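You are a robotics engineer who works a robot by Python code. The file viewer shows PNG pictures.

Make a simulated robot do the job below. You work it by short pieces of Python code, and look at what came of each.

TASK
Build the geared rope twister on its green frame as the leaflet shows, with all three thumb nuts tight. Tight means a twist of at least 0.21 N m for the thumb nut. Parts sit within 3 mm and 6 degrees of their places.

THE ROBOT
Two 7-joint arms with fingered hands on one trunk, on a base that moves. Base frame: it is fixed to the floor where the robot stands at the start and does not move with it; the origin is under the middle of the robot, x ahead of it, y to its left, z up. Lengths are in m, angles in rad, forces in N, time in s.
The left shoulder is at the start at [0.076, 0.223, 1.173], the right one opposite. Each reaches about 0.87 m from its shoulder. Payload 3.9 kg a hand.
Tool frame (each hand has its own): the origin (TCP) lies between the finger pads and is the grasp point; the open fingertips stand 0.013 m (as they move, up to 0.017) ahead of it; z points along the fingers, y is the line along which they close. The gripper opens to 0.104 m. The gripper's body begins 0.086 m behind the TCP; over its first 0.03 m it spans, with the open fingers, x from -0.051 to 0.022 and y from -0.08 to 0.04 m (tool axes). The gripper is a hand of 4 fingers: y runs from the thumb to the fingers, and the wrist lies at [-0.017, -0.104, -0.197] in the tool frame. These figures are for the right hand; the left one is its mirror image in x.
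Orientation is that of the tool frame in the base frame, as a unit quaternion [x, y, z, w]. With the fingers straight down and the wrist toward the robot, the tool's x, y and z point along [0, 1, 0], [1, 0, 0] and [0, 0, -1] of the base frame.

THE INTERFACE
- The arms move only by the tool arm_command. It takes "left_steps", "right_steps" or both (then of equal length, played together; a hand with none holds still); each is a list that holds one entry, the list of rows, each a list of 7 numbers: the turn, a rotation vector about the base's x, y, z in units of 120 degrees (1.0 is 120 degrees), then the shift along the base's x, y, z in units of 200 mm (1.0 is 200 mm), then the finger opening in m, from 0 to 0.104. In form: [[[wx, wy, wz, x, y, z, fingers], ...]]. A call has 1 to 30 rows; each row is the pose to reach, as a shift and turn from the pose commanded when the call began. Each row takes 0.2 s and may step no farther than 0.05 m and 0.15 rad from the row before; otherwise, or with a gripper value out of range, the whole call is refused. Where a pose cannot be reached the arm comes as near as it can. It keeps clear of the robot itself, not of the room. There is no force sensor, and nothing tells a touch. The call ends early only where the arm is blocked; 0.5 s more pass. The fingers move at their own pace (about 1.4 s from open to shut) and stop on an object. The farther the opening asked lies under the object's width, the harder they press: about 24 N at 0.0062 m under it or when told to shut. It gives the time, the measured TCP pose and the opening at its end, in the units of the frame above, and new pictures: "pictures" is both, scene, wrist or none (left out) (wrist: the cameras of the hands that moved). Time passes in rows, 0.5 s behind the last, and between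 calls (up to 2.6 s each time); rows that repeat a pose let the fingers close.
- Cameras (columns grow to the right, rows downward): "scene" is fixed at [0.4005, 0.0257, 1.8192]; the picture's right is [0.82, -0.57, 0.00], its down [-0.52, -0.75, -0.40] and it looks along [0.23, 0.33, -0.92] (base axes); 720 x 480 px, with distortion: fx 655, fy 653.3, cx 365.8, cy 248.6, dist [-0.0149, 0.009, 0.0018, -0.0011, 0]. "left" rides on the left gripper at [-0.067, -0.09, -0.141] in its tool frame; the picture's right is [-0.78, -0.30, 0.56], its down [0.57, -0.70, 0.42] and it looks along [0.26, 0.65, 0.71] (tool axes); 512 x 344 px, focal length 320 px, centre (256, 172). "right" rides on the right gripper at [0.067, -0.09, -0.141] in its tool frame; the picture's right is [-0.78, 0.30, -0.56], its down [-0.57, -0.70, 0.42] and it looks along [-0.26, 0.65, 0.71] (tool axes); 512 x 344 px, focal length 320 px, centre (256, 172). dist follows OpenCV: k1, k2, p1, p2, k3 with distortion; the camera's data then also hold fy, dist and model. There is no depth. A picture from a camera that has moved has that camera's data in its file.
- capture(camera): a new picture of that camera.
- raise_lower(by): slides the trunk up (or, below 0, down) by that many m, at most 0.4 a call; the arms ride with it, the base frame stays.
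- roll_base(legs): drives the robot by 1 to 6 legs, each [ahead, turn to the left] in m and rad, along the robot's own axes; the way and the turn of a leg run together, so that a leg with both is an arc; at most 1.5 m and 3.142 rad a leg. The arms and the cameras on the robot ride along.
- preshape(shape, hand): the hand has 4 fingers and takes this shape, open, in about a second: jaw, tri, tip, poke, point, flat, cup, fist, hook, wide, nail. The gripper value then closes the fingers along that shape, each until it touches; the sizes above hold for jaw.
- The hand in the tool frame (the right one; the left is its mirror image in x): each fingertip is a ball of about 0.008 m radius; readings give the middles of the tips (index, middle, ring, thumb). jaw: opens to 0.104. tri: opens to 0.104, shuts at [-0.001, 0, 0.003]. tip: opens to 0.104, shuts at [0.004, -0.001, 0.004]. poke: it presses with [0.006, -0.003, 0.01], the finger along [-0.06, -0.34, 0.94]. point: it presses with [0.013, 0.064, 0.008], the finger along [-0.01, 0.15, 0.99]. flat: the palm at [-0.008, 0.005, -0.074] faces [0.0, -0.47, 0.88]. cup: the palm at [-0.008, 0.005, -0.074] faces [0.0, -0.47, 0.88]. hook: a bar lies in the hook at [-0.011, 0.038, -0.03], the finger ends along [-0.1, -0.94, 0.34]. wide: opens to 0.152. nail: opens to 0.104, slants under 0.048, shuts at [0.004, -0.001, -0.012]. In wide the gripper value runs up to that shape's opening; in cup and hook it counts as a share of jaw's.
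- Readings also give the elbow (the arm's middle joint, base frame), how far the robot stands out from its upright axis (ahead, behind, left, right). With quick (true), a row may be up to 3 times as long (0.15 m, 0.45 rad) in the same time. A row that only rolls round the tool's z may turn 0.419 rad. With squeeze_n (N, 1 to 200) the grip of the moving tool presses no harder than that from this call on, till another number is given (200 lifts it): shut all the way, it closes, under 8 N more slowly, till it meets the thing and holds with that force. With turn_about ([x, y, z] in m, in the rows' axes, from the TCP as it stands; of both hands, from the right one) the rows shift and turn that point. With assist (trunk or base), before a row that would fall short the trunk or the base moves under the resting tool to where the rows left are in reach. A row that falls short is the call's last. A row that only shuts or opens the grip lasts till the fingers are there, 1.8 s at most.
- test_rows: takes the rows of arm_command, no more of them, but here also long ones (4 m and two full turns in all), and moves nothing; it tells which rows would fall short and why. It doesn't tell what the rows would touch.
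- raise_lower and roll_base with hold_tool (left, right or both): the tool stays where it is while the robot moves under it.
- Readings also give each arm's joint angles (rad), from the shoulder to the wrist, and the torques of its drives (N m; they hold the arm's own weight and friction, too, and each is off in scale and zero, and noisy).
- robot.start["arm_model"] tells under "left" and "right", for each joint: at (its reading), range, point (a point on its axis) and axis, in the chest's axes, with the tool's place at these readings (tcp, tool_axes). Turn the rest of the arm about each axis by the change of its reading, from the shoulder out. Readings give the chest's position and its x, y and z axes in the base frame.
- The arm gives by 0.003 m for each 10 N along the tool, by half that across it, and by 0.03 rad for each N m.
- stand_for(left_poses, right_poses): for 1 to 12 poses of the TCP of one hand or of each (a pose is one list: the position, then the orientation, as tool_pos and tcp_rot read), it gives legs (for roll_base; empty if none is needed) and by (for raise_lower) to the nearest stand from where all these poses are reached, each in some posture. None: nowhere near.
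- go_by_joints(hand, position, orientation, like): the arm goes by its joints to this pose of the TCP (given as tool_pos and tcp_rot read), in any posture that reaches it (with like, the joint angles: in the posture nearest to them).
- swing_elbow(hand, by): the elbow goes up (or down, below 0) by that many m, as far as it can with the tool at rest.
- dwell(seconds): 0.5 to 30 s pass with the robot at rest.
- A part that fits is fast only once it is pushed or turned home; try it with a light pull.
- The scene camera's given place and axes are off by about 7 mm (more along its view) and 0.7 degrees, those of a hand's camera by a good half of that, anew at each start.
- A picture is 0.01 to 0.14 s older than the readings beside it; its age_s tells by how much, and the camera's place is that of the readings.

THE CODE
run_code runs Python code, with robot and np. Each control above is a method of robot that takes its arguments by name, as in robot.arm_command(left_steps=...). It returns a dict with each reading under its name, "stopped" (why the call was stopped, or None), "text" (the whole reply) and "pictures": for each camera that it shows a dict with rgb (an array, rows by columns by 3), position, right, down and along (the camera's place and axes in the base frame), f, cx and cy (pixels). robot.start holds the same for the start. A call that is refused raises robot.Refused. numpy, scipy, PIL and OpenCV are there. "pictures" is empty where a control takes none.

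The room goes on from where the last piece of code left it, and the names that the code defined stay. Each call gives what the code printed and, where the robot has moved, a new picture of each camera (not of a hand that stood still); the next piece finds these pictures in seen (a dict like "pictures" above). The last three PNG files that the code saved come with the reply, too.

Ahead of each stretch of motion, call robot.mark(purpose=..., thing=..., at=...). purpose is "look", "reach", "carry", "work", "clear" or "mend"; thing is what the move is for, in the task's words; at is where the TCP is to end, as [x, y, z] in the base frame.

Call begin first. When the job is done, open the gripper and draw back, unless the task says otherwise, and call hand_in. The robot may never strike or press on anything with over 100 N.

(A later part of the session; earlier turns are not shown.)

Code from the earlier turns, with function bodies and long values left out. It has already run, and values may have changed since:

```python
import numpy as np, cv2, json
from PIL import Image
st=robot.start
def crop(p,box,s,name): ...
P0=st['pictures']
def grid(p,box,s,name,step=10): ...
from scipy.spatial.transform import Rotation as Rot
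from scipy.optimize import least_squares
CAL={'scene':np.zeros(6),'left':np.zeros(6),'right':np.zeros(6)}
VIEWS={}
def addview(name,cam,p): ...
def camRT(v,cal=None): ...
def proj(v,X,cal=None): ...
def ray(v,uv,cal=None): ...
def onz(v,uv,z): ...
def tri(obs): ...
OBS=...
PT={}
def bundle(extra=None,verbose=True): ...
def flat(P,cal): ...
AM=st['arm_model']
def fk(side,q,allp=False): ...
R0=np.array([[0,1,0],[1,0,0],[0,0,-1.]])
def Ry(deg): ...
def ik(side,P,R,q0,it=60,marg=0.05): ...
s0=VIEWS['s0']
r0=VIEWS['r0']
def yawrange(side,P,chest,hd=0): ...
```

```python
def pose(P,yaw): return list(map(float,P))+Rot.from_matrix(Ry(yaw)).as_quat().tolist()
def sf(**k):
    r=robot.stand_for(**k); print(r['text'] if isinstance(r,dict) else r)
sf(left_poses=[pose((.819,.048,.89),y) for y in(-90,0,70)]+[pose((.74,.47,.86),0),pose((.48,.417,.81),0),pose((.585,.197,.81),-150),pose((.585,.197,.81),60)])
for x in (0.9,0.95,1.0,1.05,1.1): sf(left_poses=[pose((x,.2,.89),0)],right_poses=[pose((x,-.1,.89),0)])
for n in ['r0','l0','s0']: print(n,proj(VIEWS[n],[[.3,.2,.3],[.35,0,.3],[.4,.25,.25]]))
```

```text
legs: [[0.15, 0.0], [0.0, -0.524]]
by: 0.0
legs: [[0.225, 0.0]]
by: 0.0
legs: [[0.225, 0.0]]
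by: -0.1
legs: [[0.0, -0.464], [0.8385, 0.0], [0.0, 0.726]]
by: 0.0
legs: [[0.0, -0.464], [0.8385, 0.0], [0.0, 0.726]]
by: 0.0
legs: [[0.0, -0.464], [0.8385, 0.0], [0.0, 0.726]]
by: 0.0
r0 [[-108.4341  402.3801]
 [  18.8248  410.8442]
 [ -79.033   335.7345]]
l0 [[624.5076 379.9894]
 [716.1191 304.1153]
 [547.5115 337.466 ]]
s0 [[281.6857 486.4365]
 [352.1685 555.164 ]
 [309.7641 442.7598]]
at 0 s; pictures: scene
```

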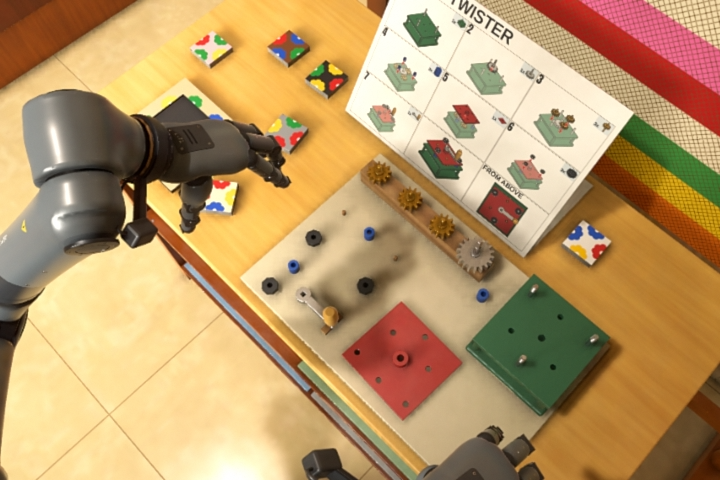

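```python
LOG=[]
def upd(r):
    global S
    S=r; LOG.append({k:v for k,v in r.items() if k!='pictures'}); return r
robot.mark(purpose='reach',thing='large gear (stand within reach of the parts and the green frame)',at=[0.657,0.406,1.141])
r=upd(robot.roll_base(legs=[[0.18,0.0]])); print(r['text'])
r=upd(robot.preshape(shape='tri',hand='left')); print(r['text'])
```

```text
time: 1.9
left_tool_pos: [0.6603, 0.4041, 1.1398]
left_tcp_rot: [0.708, 0.706, -0.002, 0.0]
left_finger_gap: 0.1037
left_shape: jaw
left_fingertips: [[-0.0128, 0.0591, 0.0033], [0.0112, 0.0598, 0.0047], [0.0349, 0.0597, 0.0005], [0.0001, -0.0602, 0.0007]]
left_joint angles: [0.283, 1.096, 0.447, 2.187, 1.182, -1.857, 0.438]
left_joint torques: [10.63, 12.96, 8.84, 0.77, -0.63, 0.86, -0.01]
left_elbow: [0.3386, 0.4824, 1.0668]
right_tool_pos: [0.6882, 0.0165, 1.1254]
right_tcp_rot: [0.707, 0.707, 0.0, 0.0]
right_finger_gap: 0.1037
right_shape: jaw
right_fingertips: [[0.0119, 0.0591, 0.0027], [-0.0107, 0.0596, 0.0034], [-0.0343, 0.0605, -0.001], [-0.0002, -0.0601, 0.0011]]
right_joint angles: [1.623, 0.852, -1.009, 1.803, -1.922, 1.656, -1.902]
right_joint torques: [16.22, 3.41, 10.59, -0.04, 0.1, -0.15, -0.06]
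right_elbow: [0.5288, -0.3329, 1.2588]
trunk travel left (down, up): [-0.625, 0.315]
robot x, y, heading: [0.1794, -0.0012, 0.004]
stands out: [0.584, 0.235, 0.559, 0.399]
chest position: [0.1822, 0.0001, 1.1726]
chest axes: [[1.0, -0.001, -0.002], [0.001, 1.0, -0.0002], [0.002, 0.0002, 1.0]]
time: 2.8
left_tool_pos: [0.6578, 0.4049, 1.1411]
left_tcp_rot: [0.708, 0.706, -0.001, 0.0]
left_finger_gap: 0.1038
left_shape: tri
left_fingertips: [[-0.0128, 0.0591, 0.0033], [0.0112, 0.0598, 0.0047], [0.03, -0.0075, -0.05], [0.0001, -0.0602, 0.0007]]
left_joint angles: [0.283, 1.096, 0.447, 2.187, 1.182, -1.857, 0.438]
left_joint torques: [9.97, 12.73, 8.8, 1.01, -0.67, 0.95, -0.05]
left_elbow: [0.3386, 0.4824, 1.0668]
right_tool_pos: [0.6846, 0.0173, 1.1266]
right_tcp_rot: [0.708, 0.706, 0.0, 0.0]
right_finger_gap: 0.1037
right_shape: jaw
right_fingertips: [[0.0119, 0.0591, 0.0027], [-0.0107, 0.0596, 0.0034], [-0.0343, 0.0605, -0.001], [-0.0002, -0.0601, 0.0011]]
right_joint angles: [1.623, 0.852, -1.009, 1.803, -1.922, 1.656, -1.902]
right_joint torques: [16.09, 3.32, 10.18, 0.19, -0.03, -0.23, 0.01]
right_elbow: [0.5288, -0.3329, 1.2588]
trunk travel left (down, up): [-0.625, 0.315]
robot x, y, heading: [0.1793, -0.0012, 0.004]
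stands out: [0.582, 0.235, 0.559, 0.399]
chest position: [0.1806, 0.0004, 1.1723]
chest axes: [[1.0, -0.0011, 0.0], [0.0011, 1.0, -0.0001], [0.0, 0.0001, 1.0]]
at 3 s; pictures: scene, right, left
```

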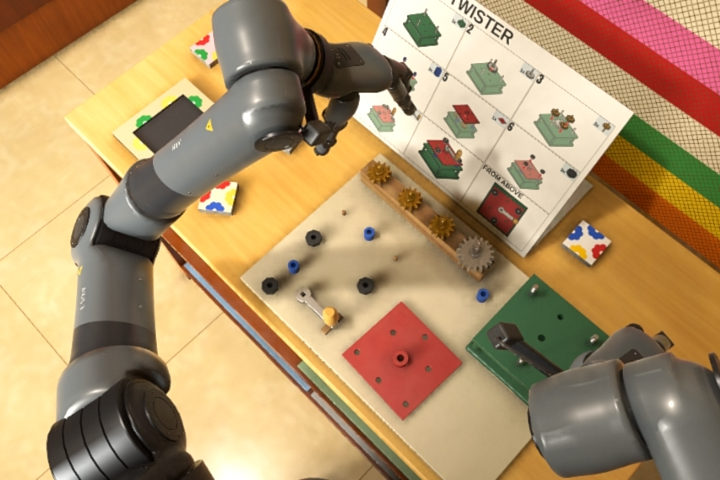

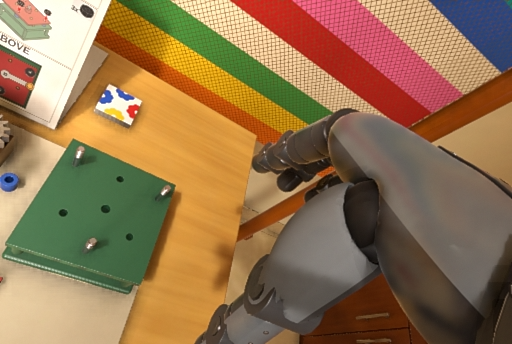

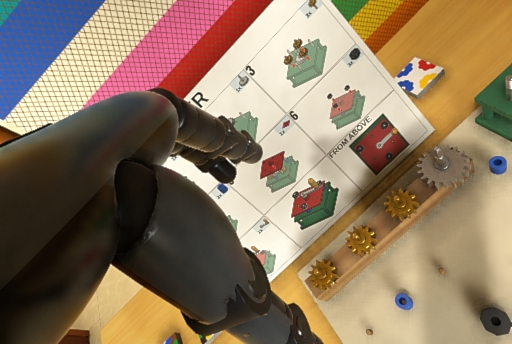

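```python
addview('l1','left',seen['left']); addview('r1','right',seen['right']); addview('s1','scene',seen['scene'])
def show(vn,box,s,name,pts=None,curves=None):
    v=VIEWS[vn]; im=grid(v,box,s,None); o=np.array(box[:2])
    if pts is not None:
        for n,X in (pts.items() if isinstance(pts,dict) else enumerate(pts)):
            u=(proj(v,X)-o)*s
            if 0<=u[0]<im.shape[1] and 0<=u[1]<im.shape[0]:
                cv2.drawMarker(im,(int(round(u[0])),int(round(u[1]))),(0,255,255),cv2.MARKER_CROSS,7,1)
                if isinstance(n,str): cv2.putText(im,n,(int(u[0])+6,int(u[1])-6),0,0.4,(0,255,255),1)
    for C in (curves or []):
        u=(proj(v,C)-o)*s
        cv2.polylines(im,[np.round(u*16).astype(np.int32)],False,(255,0,255),1,cv2.LINE_AA,4)
    if name: Image.fromarray(im).save(name)
    return im
def circ(c,r,n=60,R=np.eye(3)):
    a=np.linspace(0,2*np.pi,n+1); return np.array(c)+np.c_[r*np.cos(a),r*np.sin(a),0*a]@R.T
show('l1',(295,50,512,344),4.5,'a.png',PT)
show('r1',(0,85,190,300),6,'b.png',PT)
show('l1',(270,95,440,240),7,'c.png')
```

```text
at 3 s; pictures: a.png, b.png, c.png
```

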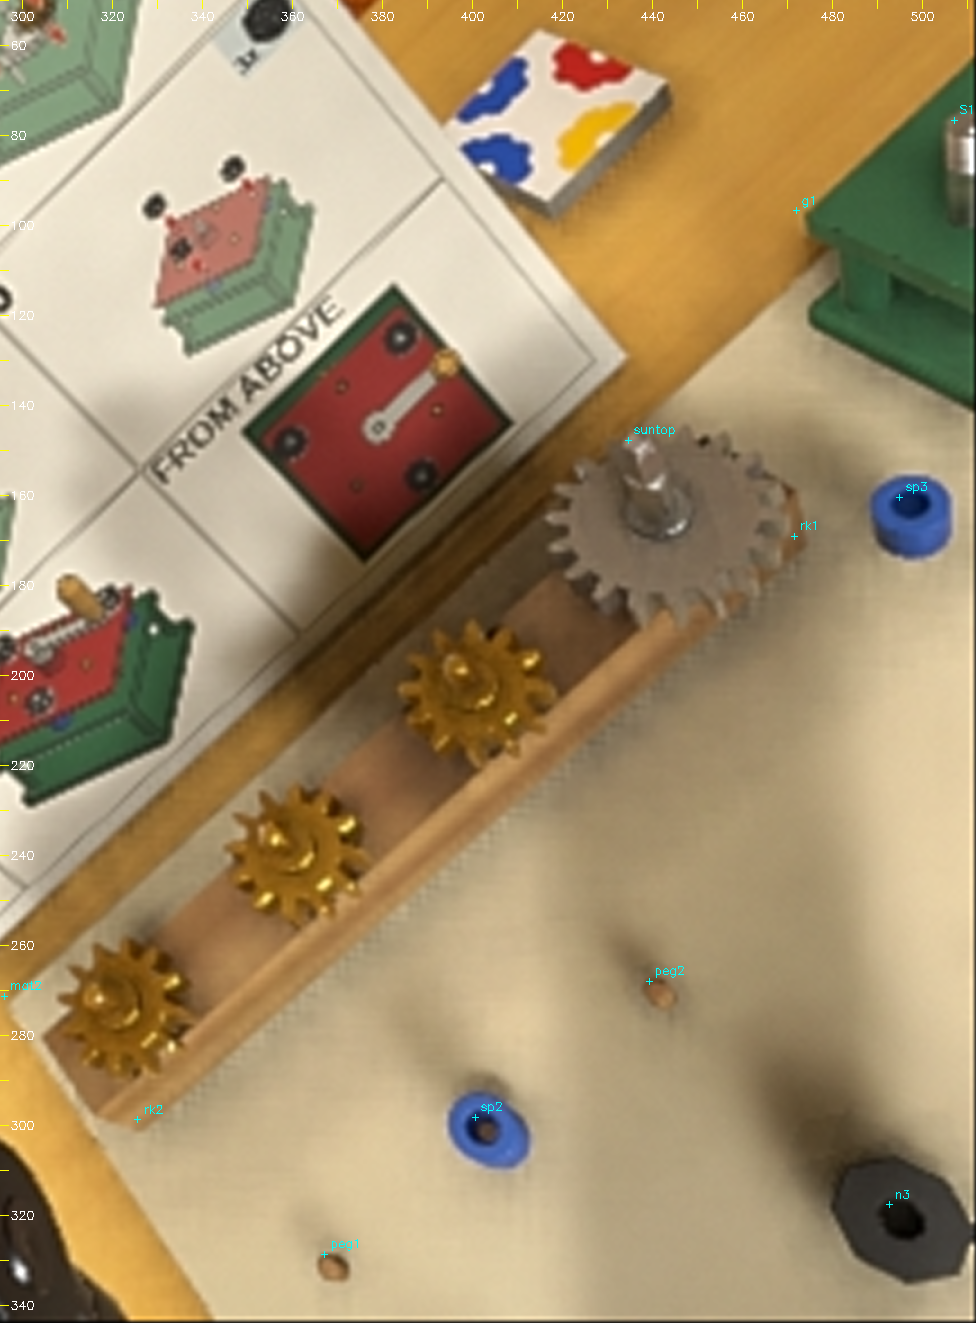

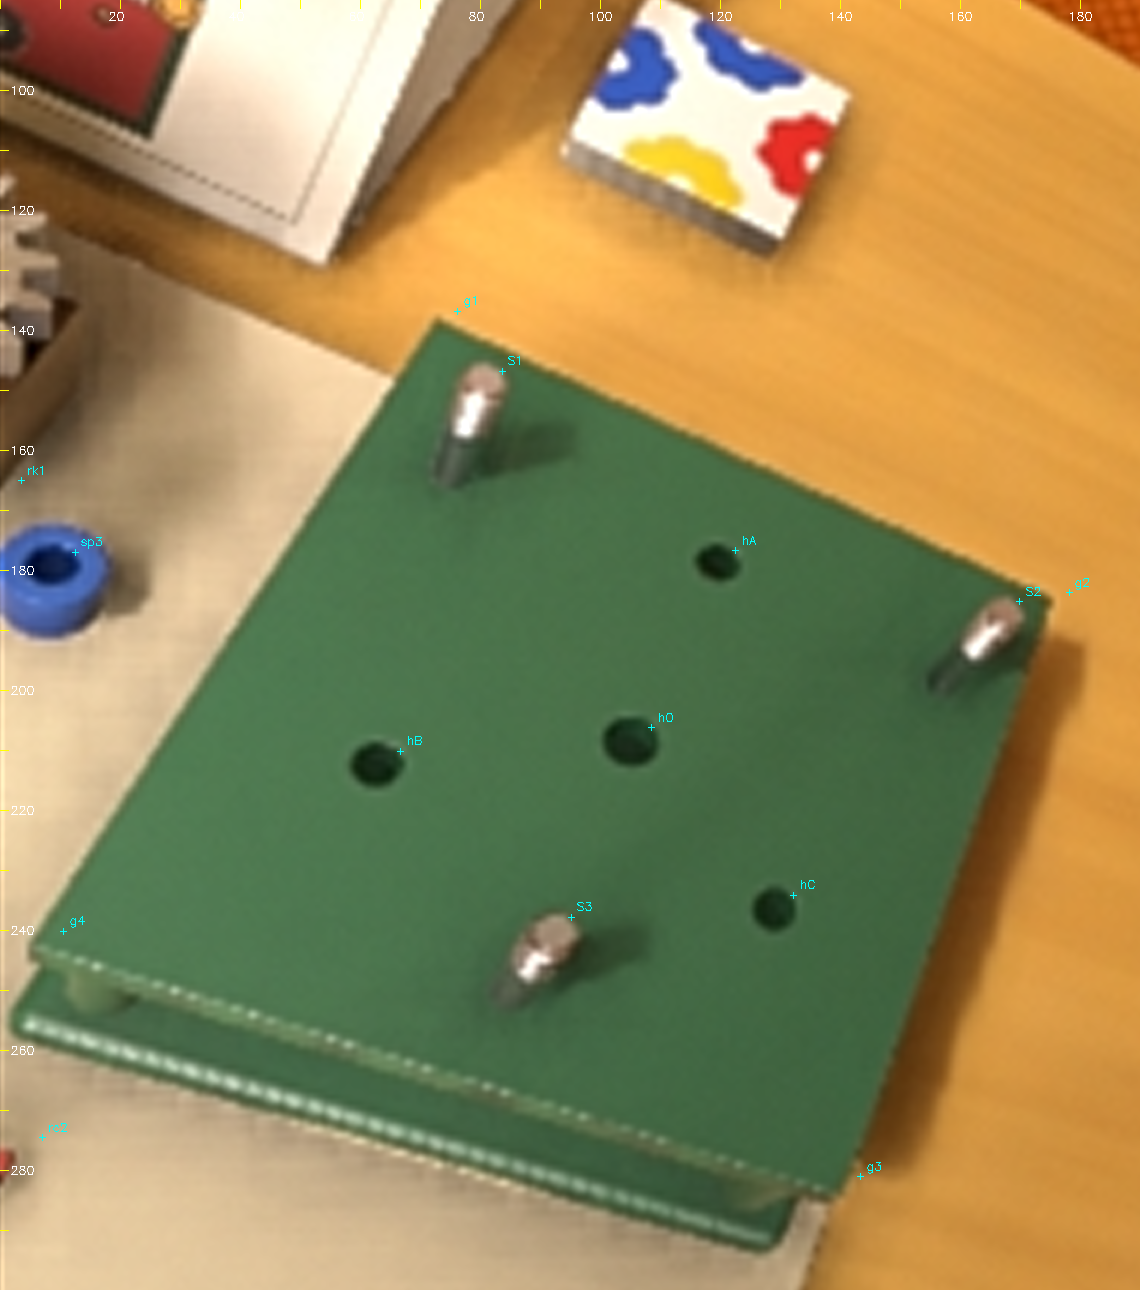

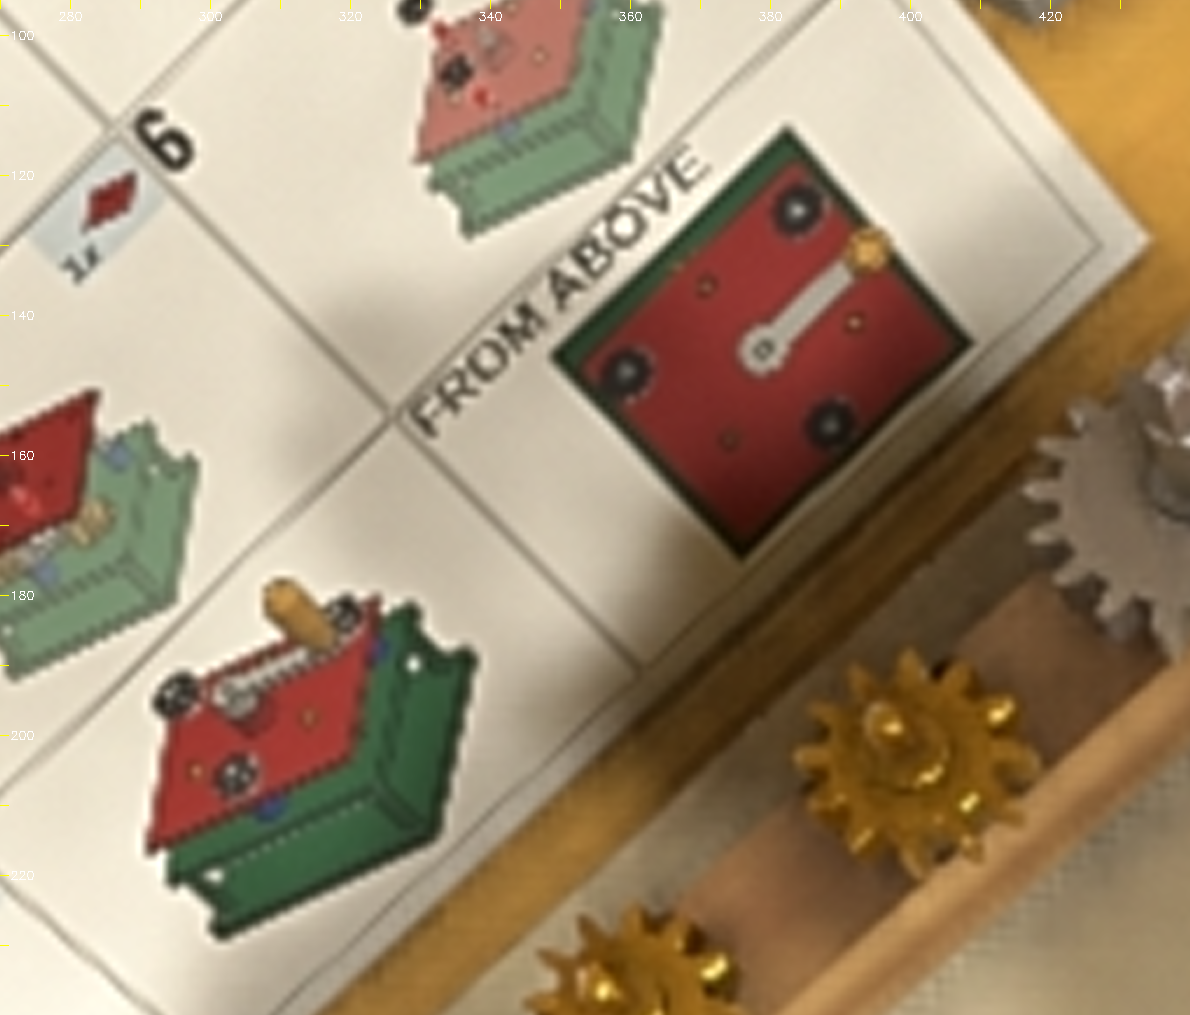

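```python
def addobs(vn,d):
    for k,uv in d.items(): OBS.setdefault(k,{})[vn]=tuple(uv)
addobs('l1',dict(sp3=(497.2,162.2),sp2=(402.6,300.9),n3=(495.2,320.7),peg1=(368.6,331.1),peg2=(440.8,270),g1=(473.4,98.9),rk2=(325.7,301.3),suntop=(437.2,150),mat2=(297.2,273.3),leaf=(434.3,129.1),tBR=(415,56.5),tRY=(443.4,67.8)))
addobs('r1',dict(hO=(105.2,208.5),hA=(119.5,178.7),hB=(62.7,212.3),hC=(128.8,236.5),S1=(80.7,148.2),S2=(167.2,186.7),S3=(92.8,240),g1=(72.8,137.8),g2=(175.7,185.2),g3=(140.5,284.7),g4=(5,243.3),sp3=(8.7,179.2),leaf=(54.2,129.3),tBR=(141.8,101),tRY=(130.5,124.3)))
addobs('s0',dict(leaf=(523.3,257),tBR=(611.2,241),tRY=(591,264.7)))
addobs('r0',dict(leaf=(124.8,68.8),tBR=(187.2,53.4),tRY=(180,71.2)))
addobs('l0',dict(leaf=(372.5,69.5),tBR=(362,15.5),tRY=(382.5,22)))
def camRT(v,cal=None):
    cal=CAL if cal is None else cal
    if 'R0' not in v:
        R=np.array([v['right'],v['down'],v['along']],float).T
        U,_,Vt=np.linalg.svd(R); v['R0']=U@Vt
    R=v['R0']; e=cal[v['cam']]+v.get('d',0)
    return R@Rot.from_rotvec(e[:3]).as_matrix(), np.array(v['position'])+R@e[3:6]
from scipy.sparse import lil_matrix
GROUPS=[['hO','hA','hB','hC','g1','g2','g3','g4'],['rc1','rc2','rc3','rc4','rh1','rh2','rh3','rh4','rh5','rh6'],['sp1','sp2','sp3'],['n1','n2','n3'],['S1','S2','S3']]
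SD=np.r_[[0.0012]*3,[0.0004]*3]
EXTRA=[]
def bundle(verbose=True):
    names=[n for n in OBS if len(OBS[n])>1]; cams=['scene','left','right']
    X0=np.array([PT[n] if n in PT else tri(OBS[n]) for n in names]); byv={}
    for i,n in enumerate(names):
        for vn,uv in OBS[n].items(): byv.setdefault(vn,[]).append((i,uv))
    hv=[vn for vn in byv if VIEWS[vn]['cam']!='scene']; nv=18+6*len(hv)
    sig={'scene':np.r_[[0.008]*3,0.004,0.004,0.007],'left':np.r_[[0.005]*3,[0.0025]*3],'right':np.r_[[0.005]*3,[0.0025]*3]}
    def f(x):
        cal={c:x[6*i:6*i+6] for i,c in enumerate(cams)}; X=x[nv:].reshape(-1,3); r=[]
        for j,vn in enumerate(hv):
            VIEWS[vn]['d']=x[18+6*j:24+6*j].copy(); r.append(VIEWS[vn]['d']/SD)
        for c in cams: r.append(cal[c]/sig[c])
        for vn,l in byv.items():
            e=((proj(VIEWS[vn],X[[a for a,_ in l]],cal)-np.array([b for _,b in l]))/0.3).ravel()
            r.append(np.sign(e)*np.sqrt(2*2.25*(np.sqrt(1+e*e/2.25)-1)))
        P=dict(zip(names,X))
        for g in GROUPS:
            z=np.array([P[k][2] for k in g]); r.append((z-z.mean())/0.0003)
        for ex in EXTRA: r.append(ex(P,cal))
        return np.concatenate(r)
    x0=np.r_[np.concatenate([CAL[c] for c in cams]),np.concatenate([VIEWS[vn].get('d',np.zeros(6)) for vn in hv]),X0.ravel()]
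    s=least_squares(f,x0,x_scale=0.001,max_nfev=25); f(s.x)
    for i,c in enumerate(cams): CAL[c]=s.x[6*i:6*i+6]
    for n,X in zip(names,s.x[nv:].reshape(-1,3)):
        PT[n]=X
        if verbose: print(n,X,{vn:np.round(proj(VIEWS[vn],X)-uv,1).tolist() for vn,uv in OBS[n].items() if np.abs(proj(VIEWS[vn],X)-uv).max()>0.6})
    print(CAL,'cost',s.cost); print({vn:np.round(VIEWS[vn]['d']*1000,1).tolist() for vn in hv})
bundle()
def qR(q): return Rot.from_quat(q).as_matrix()
def toolpose(side,r=None):
    r=S if r is None else r
    return np.array(r[side+'_tool_pos']),qR(r[side+'_tcp_rot'])
CAMT={}
for side,vn in (('left','l0'),('right','r0')):
    P,R=toolpose(side,st); CAMT[side]=(R.T@VIEWS[vn]['R0'],R.T@(VIEWS[vn]['position']-P))
def vview(side,P,R):
    Rc=R@CAMT[side][0]; return dict(cam=side,R0=Rc,position=P+R@CAMT[side][1],f=320.2,cx=256,cy=172)
print(S['left_tool_pos'],type(S['left_tool_pos']))
tgt=np.array([0.765,0.095,0.875])
for az in (65,80,95):
    cp=tgt-0.28*np.array([np.cos(np.radians(az)),np.sin(np.radians(az)),0])+[0,0,0.135]
    for px in ((130,140),):
        def f(w):
            R=Rot.from_rotvec(w).as_matrix()@Ry(20); P=cp-R@CAMT['right'][1]
            return np.r_[(proj(vview('right',P,R),tgt)-px)/10,w]
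        w=least_squares(f,np.zeros(3)).x; R=Rot.from_rotvec(w).as_matrix()@Ry(20); P=cp-R@CAMT['right'][1]
        q,e=ik('right',P-S['chest position'],R,S['right_joint angles'],200)
        print(az,'TCP',P,'wrist',P+R@[-.017,-.104,-.197],'tip',P+R@[0.01,.06,0],'rv',Rot.from_matrix(R@R0.T).as_rotvec(degrees=True),q,e)
```

```text
hO [0.7618 0.0964 0.8691] {}
hA [0.8061 0.1052 0.8691] {'l0': [0.3, 0.9]}
hB [0.7321 0.1303 0.869 ] {}
hC [0.7471 0.0539 0.8689] {}
g1 [0.8185 0.1805 0.8687] {'l0': [-0.6, -0.7]}
g2 [0.8455 0.0391 0.8689] {}
g3 [0.7052 0.0123 0.8689] {}
g4 [0.6773 0.152  0.8689] {}
S1 [0.7904 0.1572 0.9085] {}
S2 [0.8115 0.0515 0.9084] {}
S3 [0.7089 0.0861 0.9085] {'r1': [-0.6, 0.1]}
rc1 [0.6382 0.2736 0.8124] {}
rc2 [0.6579 0.139  0.8124] {}
rc3 [0.5306 0.1206 0.8124] {}
rc4 [0.5111 0.2552 0.8124] {}
rh1 [0.5974 0.2386 0.8124] {}
rh2 [0.6343 0.2046 0.8125] {}
rh3 [0.6086 0.1615 0.8124] {}
rh4 [0.5489 0.1375 0.8124] {}
rh5 [0.5362 0.19   0.8124] {}
rh6 [0.5333 0.2446 0.8124] {}
boss [0.5808 0.1967 0.8269] {}
sp1 [0.5269 0.4192 0.8257] {}
sp2 [0.6612 0.398  0.8257] {}
sp3 [0.7491 0.2066 0.8257] {}
n1 [0.4782 0.4123 0.8222] {}
n2 [0.5813 0.4435 0.8222] {}
n3 [0.6043 0.3256 0.8222] {}
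ck [0.5145 0.3697 0.821 ] {}
knob [0.5263 0.3051 0.8738] {}
peg1 [0.6505 0.4569 0.8153] {}
peg2 [0.6737 0.3394 0.8149] {}
suntop [0.7691 0.261  0.9006] {}
mat2 [0.7691 0.5203 0.8071] {}
rk1 [0.7622 0.229  0.8087] {}
rk2 [0.7107 0.4951 0.8066] {'s0': [-0.1, -0.6]}
leaf [0.8524 0.2227 0.8016] {}
tBR [0.9879 0.1612 0.8107] {'r0': [0.0, 0.7]}
tRY [0.932  0.1486 0.8098] {}
{'scene': array([-0.0089, -0.0063, -0.0055,  0.0035,  0.0008,  0.0137]), 'left': array([-0.0039, -0.0066,  0.0071,  0.0005, -0.0005,  0.0034]), 'right': array([ 0.0033,  0.0048, -0.0031,  0.0011,  0.0007, -0.0055])} cost 64.29094949220608
{'r0': [-0.4, -0.8, -0.2, -0.2, -0.0, -0.2], 'l0': [0.2, 0.1, 0.4, 0.2, 0.0, 0.1], 'r1': [0.6, 1.0, 0.1, 0.2, 0.1, 0.1], 'l1': [-0.5, -0.5, 0.0, -0.1, -0.0, 0.0]}
[0.6578, 0.4049, 1.1411] <class 'list'>
65 TCP [ 0.7592 -0.0744  0.8987] wrist [ 0.6882 -0.2511  1.0155] tip [ 0.7993 -0.037   0.9248] rv [ 33.1652 -12.1619  37.8918] [ 0.3612  0.6457 -0.3235  1.5029 -1.5598  0.8645 -2.952 ] 0.20576979600000622
80 TCP [ 0.7925 -0.0734  0.8881] wrist [ 0.7735 -0.2642  1.0028] tip [ 0.8294 -0.0303  0.91  ] rv [40.3201 -1.398  44.5924] [ 0.601   0.4393 -0.209   1.0191 -1.5452  1.2191 -2.952 ] 0.2669340338426287
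95 TCP [ 0.8228 -0.0661  0.879 ] wrist [ 0.8577 -0.2564  0.9907] tip [ 0.8552 -0.0171  0.8949] rv [45.2266 11.5262 50.2195] [ 1.3375  0.3873 -2.5156  0.3681  1.3619  1.9571 -2.952 ] 0.4821538777048998
at 3 s; pictures: none, as the robot has not moved
```

```python
chest=np.array(S['chest position']); tgt=np.array([0.76,0.097,0.885])
HP=np.array([[0.012,0.059,0.003],[-0.034,0.06,0],[0,-0.06,0],[0,0.07,-0.06],[-0.017,-0.104,-0.197],[0,-0.03,-0.1]])
qc=np.array(S['right_joint angles']); rg=np.array(AM['right']['range'])
sols={}
for az in (55,70,85):
    cp=tgt-0.29*np.array([np.cos(np.radians(az)),np.sin(np.radians(az)),0])+[0,0,0.14]
    def f(q):
        p,R=fk('right',q); P=p+chest; v=vview('right',P,R); u=proj(v,tgt); H=P+HP@R.T
        d=np.linalg.norm((H-[0.78,0.08,0])[:,:2],axis=1)
        return np.r_[(v['position']-cp)/0.01,(u-[125,150])/[12,25],np.maximum(0,0.2-d)/0.01,np.maximum(0,0.88-H[:,2])/0.005,(q-qc)*0.6]
    s=least_squares(f,qc,bounds=(rg[:,0]+0.2,rg[:,1]-0.2)); p,R=fk('right',s.x); P=p+chest; v=vview('right',P,R)
    sols[az]=(P,R,s.x)
    print(az,round(s.cost,1),s.x,'P',P,'cam',v['position'],proj(v,tgt),'rv',Rot.from_matrix(R@R0.T).as_rotvec(degrees=True)); print((P+HP@R.T).round(3).tolist(), fk('right',s.x,True)[2][3]+chest)
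```

```text
55 9.9 [ 1.0433  1.4853 -1.4745  2.0273 -2.033   0.0479 -1.802 ] P [ 0.6743 -0.0966  0.8998] cam [ 0.5777 -0.1581  1.0378] [106.0545 140.8839] rv [47.1147 -2.3817  3.4762]
[[0.732, -0.084, 0.91], [0.737, -0.117, 0.879], [0.614, -0.099, 0.896], [0.743, -0.138, 0.945], [0.569, -0.257, 1.015], [0.643, -0.171, 0.966]] [ 0.3873 -0.4846  1.1949]
70 13.2 [ 0.1672  0.7804 -0.2619  1.6977 -1.5645  0.8517 -2.802 ] P [ 0.716  -0.1063  0.9099] cam [ 0.6474 -0.1949  1.0499] [105.2986 180.4744] rv [56.3745  7.9527  2.6467]
[[0.774, -0.091, 0.913], [0.775, -0.119, 0.876], [0.657, -0.112, 0.916], [0.794, -0.149, 0.936], [0.64, -0.289, 1.013], [0.7, -0.192, 0.967]] [ 0.3255 -0.4182  0.9698]
85 18.0 [ 0.3703  0.6069 -0.1869  1.378  -1.551   1.1616 -2.802 ] P [ 0.7588 -0.1096  0.919 ] cam [ 0.726  -0.215   1.0603] [111.7382 210.8259] rv [61.6532 20.7423  0.9769]
[[0.815, -0.09, 0.911], [0.81, -0.115, 0.873], [0.702, -0.121, 0.936], [0.842, -0.148, 0.925], [0.717, -0.306, 1.017], [0.76, -0.201, 0.97]] [ 0.3855 -0.3741  0.9611]
at 3 s; pictures: none, as the robot has not moved
```

```python
from scipy.spatial.transform import Slerp
CMD={s:[*toolpose(s),0.104] for s in('left','right')}
CMD['left'][1]=Ry(0); CMD['right'][1]=Ry(0)
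def path(side,wps,v=0.035,w=0.11,n=None,ease=True,smooth=0):
    """wps: list of (P,R,g); one flowing path through them"""
    W=[tuple(CMD[side])]
    for P,R,g in wps: W.append((W[-1][0] if P is None else np.array(P,float),W[-1][1] if R is None else R,W[-1][2] if g is None else g))
    L=[max(np.linalg.norm(b[0]-a[0])/v,Rot.from_matrix(b[1]@a[1].T).magnitude()/w,1e-3) for a,b in zip(W,W[1:])]
    T=np.r_[0,np.cumsum(L)]
    if n is None: n=int(np.ceil(T[-1]))+(2 if ease and T[-1]>1.5 else 0)
    n=max(n,1); sp=np.ones(n)
    if ease and n>=4: sp[0]=.45;sp[-1]=.3;sp[-2]=.7
    ts=np.minimum(np.cumsum(sp)/sp.sum()*T[-1],T[-1])
    sl=Slerp(T,Rot.from_matrix([x[1] for x in W])); Ps=np.array([x[0] for x in W])
    PP=np.array([[np.interp(t,T,Ps[:,i]) for i in range(3)] for t in ts])
    for _ in range(smooth):
        Q=np.r_[[Ps[0]],PP]; PP[:-1]=0.25*Q[:-2]+0.5*Q[1:-1]+0.25*Q[2:]
    out=[]
    for t,p in zip(ts,PP):
        k=min(np.searchsorted(T,t-1e-9),len(W)-1)
        out.append((p,sl(t).as_matrix(),W[max(k,1)][2]))
    return out
def rows(side,seq):
    P0_,R0_,_=CMD[side]
    return [[list(map(float,np.r_[Rot.from_matrix(R@R0_.T).as_rotvec()/np.radians(120),(P-P0_)/0.2,g])) for P,R,g in seq]]
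def mk(left,right):
    k={}; n=max(len(left or []),len(right or []))
    for s,q in(('left',left),('right',right)):
        if q: k[s+'_steps']=rows(s,q+[q[-1]]*(n-len(q)))
    return k
def test(left=None,right=None):
    r=robot.test_rows(**mk(left,right)); print(r['text']); return r
def yawof(R): return np.degrees(np.arctan2(R[1,1],R[0,1]))
def rep(s):
    P,R=toolpose(s)
    print(s,'P',P,'err mm',np.round((P-CMD[s][0])*1000,1),'rot err deg',np.round(Rot.from_matrix(R@CMD[s][1].T).as_rotvec(degrees=True),2),'yaw',round(yawof(R),1),'gap',S[s+'_finger_gap'])
    print('  q',S[s+'_joint angles'],'tq',S[s+'_joint torques']); print('  tips',S[s+'_fingertips'])
def go(left=None,right=None,quiet=False,**kw):
    kw.setdefault('pictures','none')
    r=upd(robot.arm_command(**mk(left,right),**kw))
    if r['stopped']: print('STOPPED',r['stopped']); print(r['text'])
    for s,q in(('left',left),('right',right)):
        if q:
            if r['stopped']: CMD[s]=[*toolpose(s),q[-1][2]]
            else: CMD[s]=list(q[-1])
            if not quiet: rep(s)
    return r
NV=[2]
def snap(cams=('left','right')):
    k=NV[0]; NV[0]+=1
    for c in cams:
        r=robot.capture(camera=c); v=addview(c[0]+str(k),c,r['pictures'][c]); v['S']={a:b for a,b in S.items() if a!='pictures'}
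    print('views',k); return k
RP=np.array([0.705,-0.112,0.915]); RR=Rot.from_rotvec(np.radians([53,4,4])).as_matrix()@R0
print(proj(vview('right',RP,RR),np.array([PT[k] for k in('hO','hA','hB','hC','S1','S2','S3','suntop','boss')])))
pl=path('left',[((0.764,0.263,0.955),Ry(-20),0.04)],n=12); pr=path('right',[(RP,RR,None)],n=12)
test(pl,pr)
```

```text
[[113.6466 181.8197]
 [132.5319 153.2753]
 [ 74.3784 199.73  ]
 [133.6243 196.6184]
 [ 72.7537 135.0916]
 [151.9458 123.4147]
 [ 57.0898 196.8623]
 [ 13.7373 149.5955]
 [-49.9987 340.3754]]
every row is in reach
left fingertips at the last pose, as now bent (base frame): [[0.816, 0.231, 0.952], [0.824, 0.253, 0.951], [0.768, 0.294, 1.006], [0.708, 0.284, 0.954]]
right fingertips at the last pose, as now bent (base frame): [[0.764, -0.098, 0.92], [0.765, -0.111, 0.901], [0.767, -0.128, 0.885], [0.646, -0.117, 0.916]]
at 3 s; pictures: scene
```

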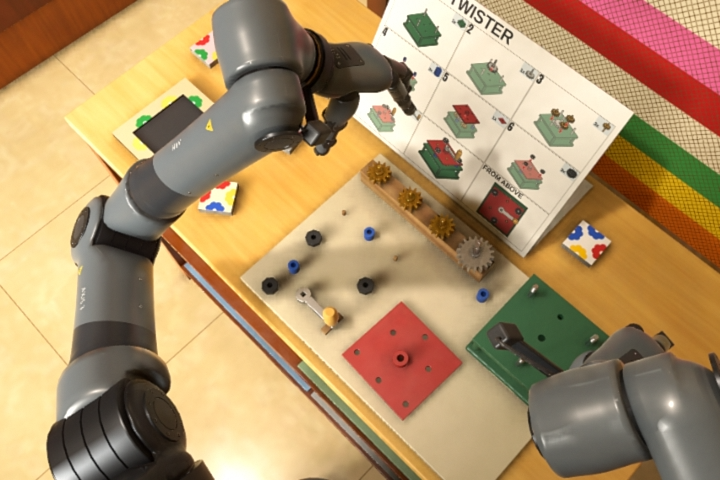

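```python
robot.mark(purpose='reach',thing='large gear',at=[0.764,0.263,0.955])
go(pl,pr); k=snap(('left','right','scene'))
show('l%d'%k,(180,80,512,344),3.6,'a.png',PT)
show('r%d'%k,(0,60,260,300),4.6,'b.png',PT)
```

```text
left P [0.7636 0.2624 0.9561] err mm [-0.4 -0.6  1.1] rot err deg [ 0.07 -0.09 -0.2 ] yaw -20.2 gap 0.0404
  q [0.372, 0.932, -0.236, 2.037, 0.909, -1.349, 0.302] tq [13.07, 9.39, 11.63, 3.17, -0.83, 1.08, -0.01]
  tips [[-0.0092, 0.0281, 0.0038], [0.0113, 0.0281, 0.0033], [0.0302, -0.007, -0.0547], [0.0003, -0.0291, 0.0028]]
right P [ 0.7056 -0.1129  0.9129] err mm [ 0.6 -0.9 -2.1] rot err deg [ 0.13 -0.16  0.04] yaw 5.2 gap 0.1037
  q [0.353, 1.229, -0.723, 1.813, -1.124, 0.407, -2.948] tq [11.76, 7.16, 10.02, 5.95, 0.7, -0.61, -0.05]
  tips [[0.0119, 0.0591, 0.0027], [-0.0107, 0.0596, 0.0034], [-0.0343, 0.0605, -0.001], [-0.0002, -0.0601, 0.0011]]
views 2
at 6 s; pictures: scene, right, left, a.png, b.png
```

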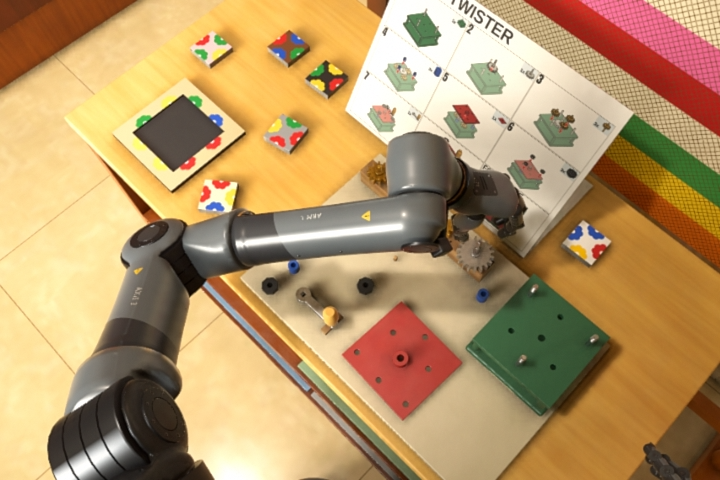

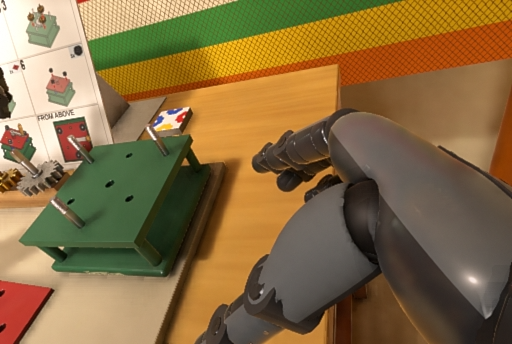

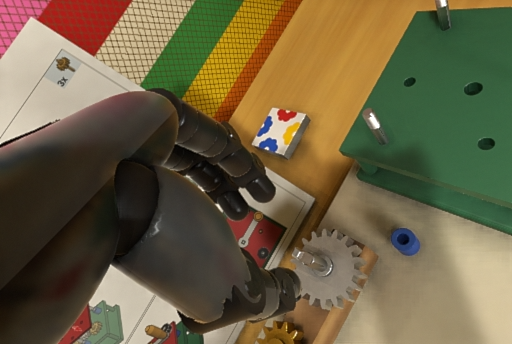

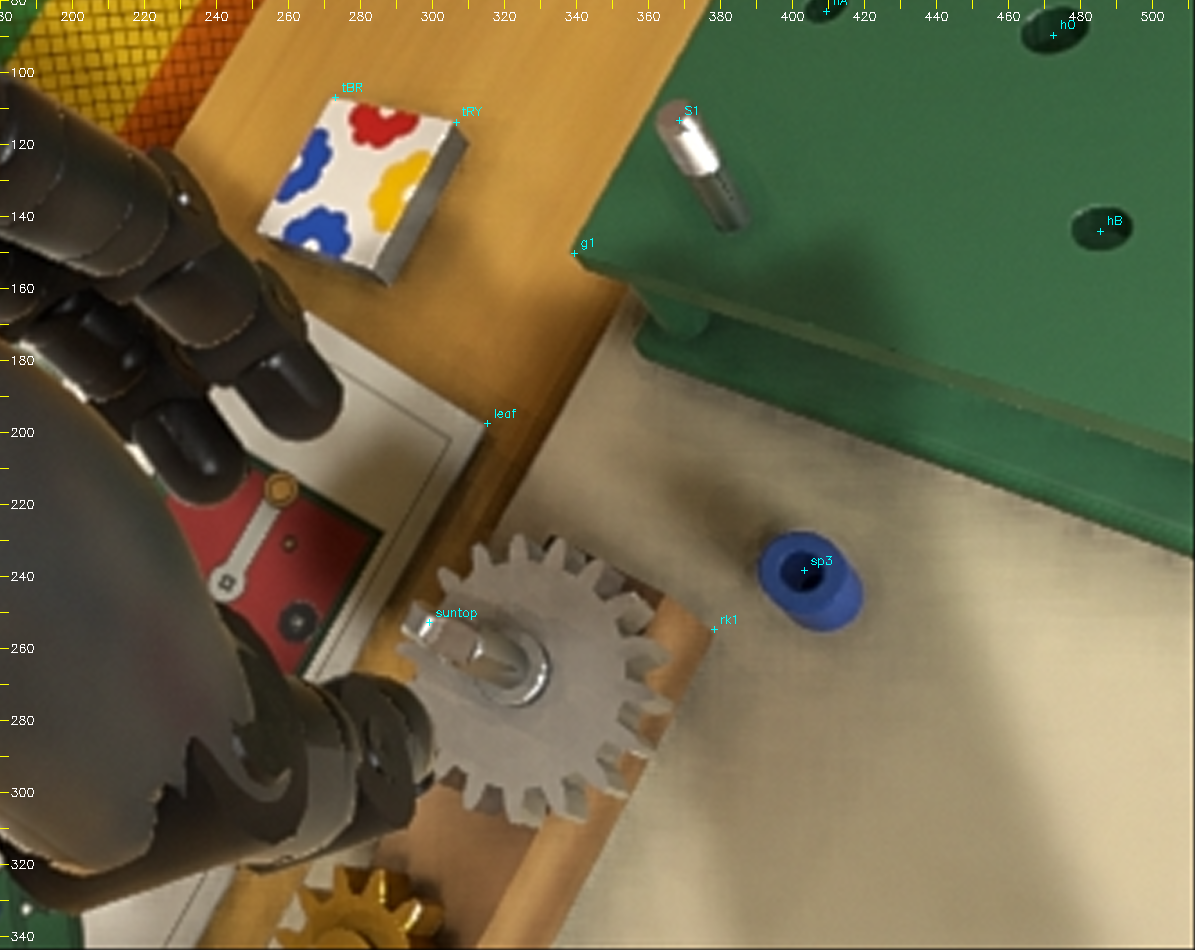

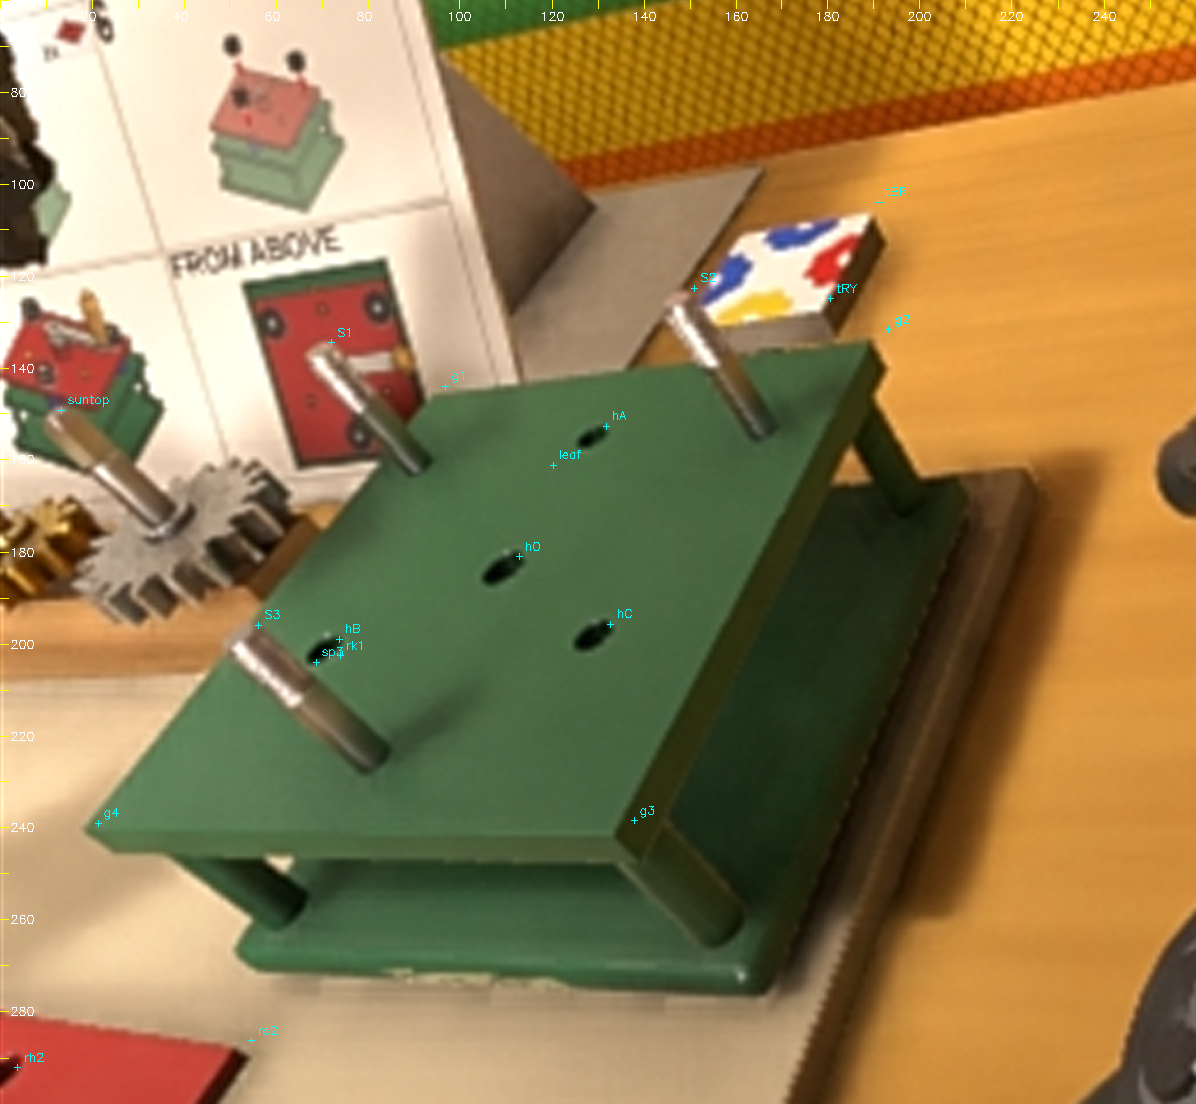

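```python
from scipy import ndimage as ndi
def blob(vn,uv,rad,ch=1,frac=0.5):
    im=VIEWS[vn]['rgb'][...,ch].astype(np.float32); s=6; R=int(rad*1.7+2)
    x0,y0=uv[0]-R,uv[1]-R
    c=cv2.warpAffine(im,np.array([[s,0,-x0*s],[0,s,-y0*s]],float),(2*R*s+1,2*R*s+1),flags=cv2.INTER_CUBIC,borderMode=cv2.BORDER_REPLICATE)
    yy,xx=np.mgrid[:c.shape[0],:c.shape[1]]; d=np.hypot(xx-R*s,yy-R*s)/s
    bg=np.median(c[(d>rad*1.3)&(d<R)]); lo=np.percentile(c[d<rad*0.8],25)
    m=c<bg-(bg-lo)*frac*0.85; l,n=ndi.label(m); m=ndi.binary_fill_holes(l==l[R*s,R*s])
    cy,cx=ndi.center_of_mass(m); return np.array([x0+cx/s,y0+cy/s]),np.sqrt(m.sum()/np.pi)/s
addobs('r2',dict(hO=(109.1,183.5),hA=(128.7,155),hB=(70.4,201.5),hC=(128.9,198),g1=(93.9,146.3),g2=(189.3,134.1),g3=(133.7,241.7),g4=(18.3,240),S1=(69.6,136.7),S2=(147.8,125.2),S3=(52.4,198.5),rc2=(51.3,288),tBR=(188.5,106.3),tRY=(178.5,127.6),suntop=(12,150.7)))
addobs('l2',dict(hO=(473,88.1),hB=(486.1,143.3),hA=(409.5,82),S1=(368,112.8),g1=(338.9,150.6),leaf=(315.3,198.3),tBR=(272.5,106.9),tRY=(306.9,113.9),sp3=(402.8,238.3),rk1=(378.3,254.7),suntop=(296.1,252.2)))
for n in ['hO','hA','hB','hC','rh1','rh2','rh3','rh4','rh5','rh6']:
    for vn,uv in OBS[n].items():
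        v=VIEWS[vn]; z=(PT[n]-v['position'])@v['along']; rad=0.0055*v['f']/z
        if n[0]=='r' or min(uv)<rad+1 or (n,vn)==('hB','r2'): continue
        c,r=blob(vn,uv,rad); print(n,vn,np.round(c-uv,2),round(r*z/v['f']*1000,2))
        if np.abs(c-uv).max()<1: OBS[n][vn]=tuple(c)
bundle()
def sphere(v,X,r):
    R,t=camRT(v); d=X-t; d/=np.linalg.norm(d); a=np.cross(d,[0,0,1]); a/=np.linalg.norm(a); b=np.cross(d,a)
    return circ(X,r,R=np.c_[a,b,d])
def tipsW(vn,side='left'):
    s=VIEWS[vn]['S']; P,R=toolpose(side,s); return P+np.array(s[side+'_fingertips'])@R.T
show('l2',(200,150,380,320),6.5,'a.png',PT,[sphere(VIEWS['l2'],X,0.008) for X in tipsW('l2')])
```

```text
hO s0 [0.01 0.1 ] 5.32
hO r0 [-0.18  0.08] 4.59
hO l0 [0.19 0.34] 4.99
hO r1 [-0.17  0.15] 5.28
hO r2 [0.13 0.15] 3.68
hO l2 [0.08 0.42] 5.51
hA s0 [-0.16  0.16] 4.25
hA r0 [0.06 0.04] 3.58
hA l0 [0.55 0.59] 3.89
hA r1 [-0.01  0.09] 4.24
hA r2 [-0.09  0.05] 3.01
hA l2 [-0.07 -0.35] 4.15
hB s0 [-0.13 -0.  ] 4.3
hB r0 [-0.23 -0.04] 3.92
hB l0 [0.   0.04] 4.14
hB r1 [-0.07  0.16] 4.49
hB l2 [0.04 0.21] 4.76
hC s0 [-0.2   0.02] 4.35
hC r0 [-0.05 -0.01] 3.71
hC r1 [0.11 0.07] 4.37
hC r2 [-0.1   0.25] 3.19
hO [0.759  0.0995 0.872 ] {}
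hA [0.8031 0.1082 0.872 ] {}
hB [0.7295 0.1331 0.8719] {}
hC [0.7447 0.0571 0.8718] {}
g1 [0.8152 0.1836 0.8715] {'r0': [-0.7, -0.1], 'l0': [-0.7, -0.5]}
g2 [0.8425 0.0428 0.8719] {}
g3 [0.7032 0.0154 0.8716] {}
g4 [0.6753 0.1546 0.8718] {'r2': [-0.1, 0.7]}
S1 [0.7878 0.16   0.911 ] {}
S2 [0.8092 0.0549 0.9109] {}
S3 [0.7068 0.0892 0.9111] {'r1': [-0.9, 0.2]}
rc1 [0.6359 0.2756 0.8155] {}
rc2 [0.6558 0.1417 0.8155] {}
rc3 [0.5292 0.123  0.8155] {}
rc4 [0.5094 0.257  0.8154] {}
rh1 [0.5954 0.2407 0.8155] {}
rh2 [0.6322 0.207  0.8155] {}
rh3 [0.6067 0.1639 0.8155] {}
rh4 [0.5474 0.1399 0.8155] {}
rh5 [0.5346 0.1922 0.8155] {}
rh6 [0.5315 0.2464 0.8155] {}
boss [0.579  0.199  0.8298] {}
sp1 [0.5247 0.4202 0.8286] {}
sp2 [0.6585 0.3995 0.8286] {}
sp3 [0.7465 0.2093 0.8286] {}
n1 [0.4762 0.4132 0.8252] {}
n2 [0.5788 0.4446 0.8253] {}
n3 [0.6021 0.3273 0.8253] {}
ck [0.5125 0.3709 0.8242] {}
knob [0.5245 0.3066 0.8763] {}
peg1 [0.6477 0.458  0.8184] {}
peg2 [0.671  0.3412 0.818 ] {}
suntop [0.7672 0.2635 0.9031] {'l0': [-0.5, -0.7], 'l1': [-0.9, -0.8], 'l2': [1.1, 0.2]}
mat2 [0.7654 0.5214 0.8107] {}
rk1 [0.7592 0.2313 0.812 ] {}
rk2 [0.7074 0.4962 0.81  ] {'s0': [-0.1, -0.7]}
leaf [0.849  0.2257 0.8043] {}
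tBR [0.9835 0.1649 0.8141] {'r1': [0.1, -0.6]}
tRY [0.9286 0.1519 0.812 ] {}
{'scene': array([-0.009 , -0.0096, -0.0074,  0.004 , -0.0004,  0.0157]), 'left': array([-0.0054, -0.009 ,  0.0059,  0.0004,  0.0013,  0.0019]), 'right': array([ 0.0034,  0.0016, -0.0059,  0.0006, -0.0016, -0.0072])} cost 92.65668087481045
{'r0': [-1.0, -0.6, -0.1, -0.1, 0.1, -0.2], 'l0': [0.8, 0.2, -0.2, -0.0, -0.3, 0.1], 'r1': [-0.5, -0.1, 0.1, -0.1, 0.4, -0.1], 'r2': [1.7, 0.8, -0.2, 0.2, -0.5, 0.1], 'l2': [-0.3, -0.3, 0.3, 0.3, 0.4, -0.0], 'l1': [-0.8, -0.4, 0.3, -0.3, -0.0, -0.0]}
at 6 s; pictures: a.png
```

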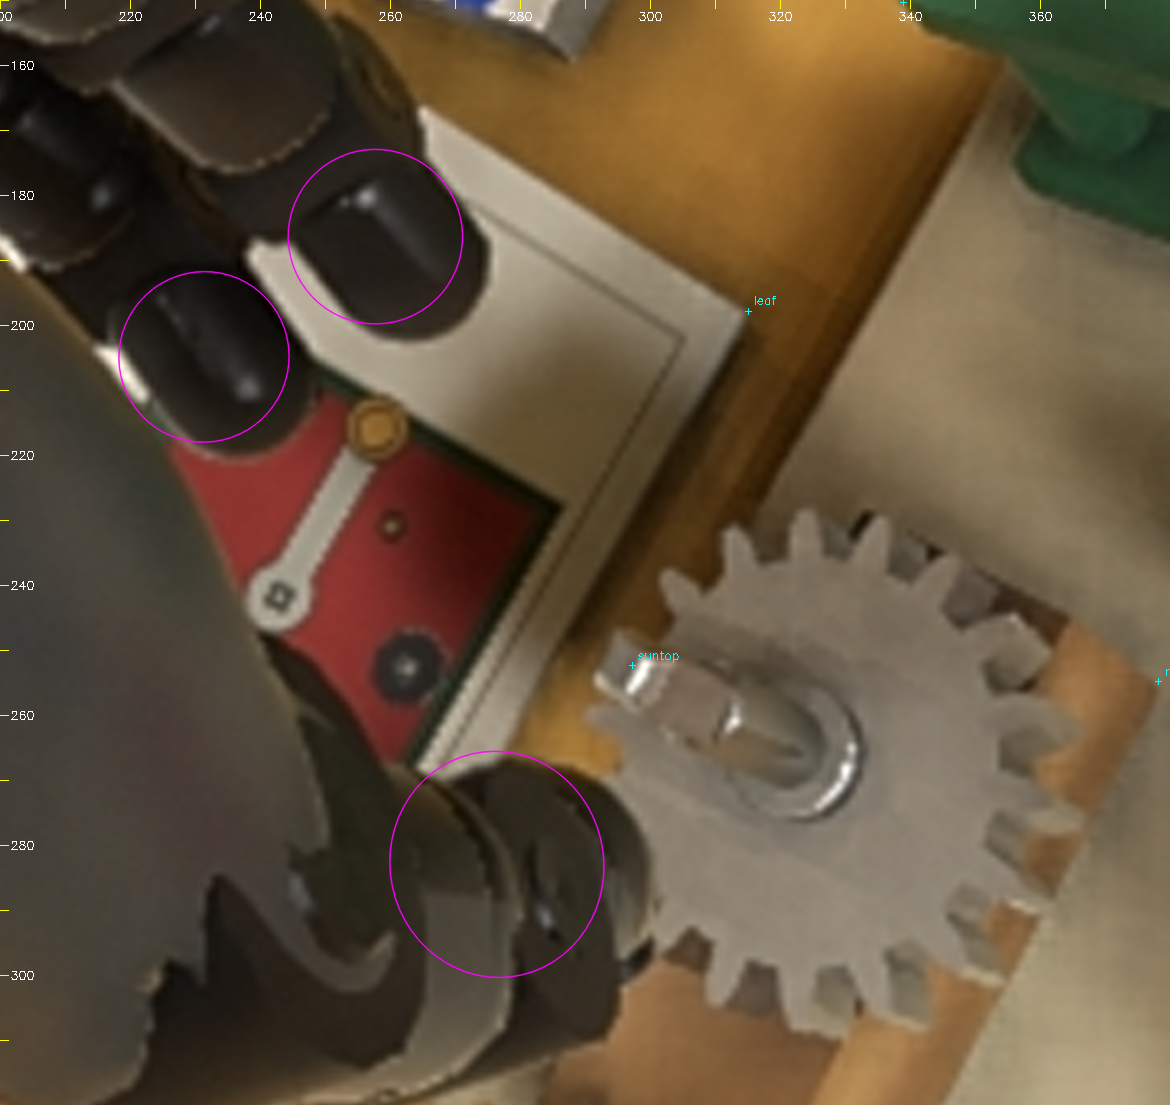

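```python
def gam(vn,g=0.55):
    v=dict(VIEWS[vn]); v['rgb']=(255*(v['rgb']/255.)**g).astype(np.uint8); VIEWS['tmp']=v; return 'tmp'
VIEWS['l1']['S']=LOG[1]
a=show(gam('r2'),(235,125,315,205),7,None,None,[sphere(VIEWS['r2'],X,0.008) for X in tipsW('r2','right')])
b=show(gam('l1'),(195,120,275,200),7,None,None,[sphere(VIEWS['l1'],X,0.008) for X in tipsW('l1','left')])
Image.fromarray(np.hstack([a,b])).save('a.png')
a=show(gam('s2'),(630,425,700,480),8,None,None,[sphere(VIEWS['s2'],X,0.008) for X in tipsW('r2','right')])
b=show(gam('s2'),(465,200,535,255),8,None,None,[sphere(VIEWS['s2'],X,0.008) for X in tipsW('l2','left')])
Image.fromarray(np.hstack([a,b])).save('b.png')
show(gam('r2'),(0,50,100,200),7,'c.png',None,[sphere(VIEWS['r2'],X,0.008) for X in tipsW('l2','left')])
```

```text
at 6 s; pictures: a.png, b.png, c.png
```

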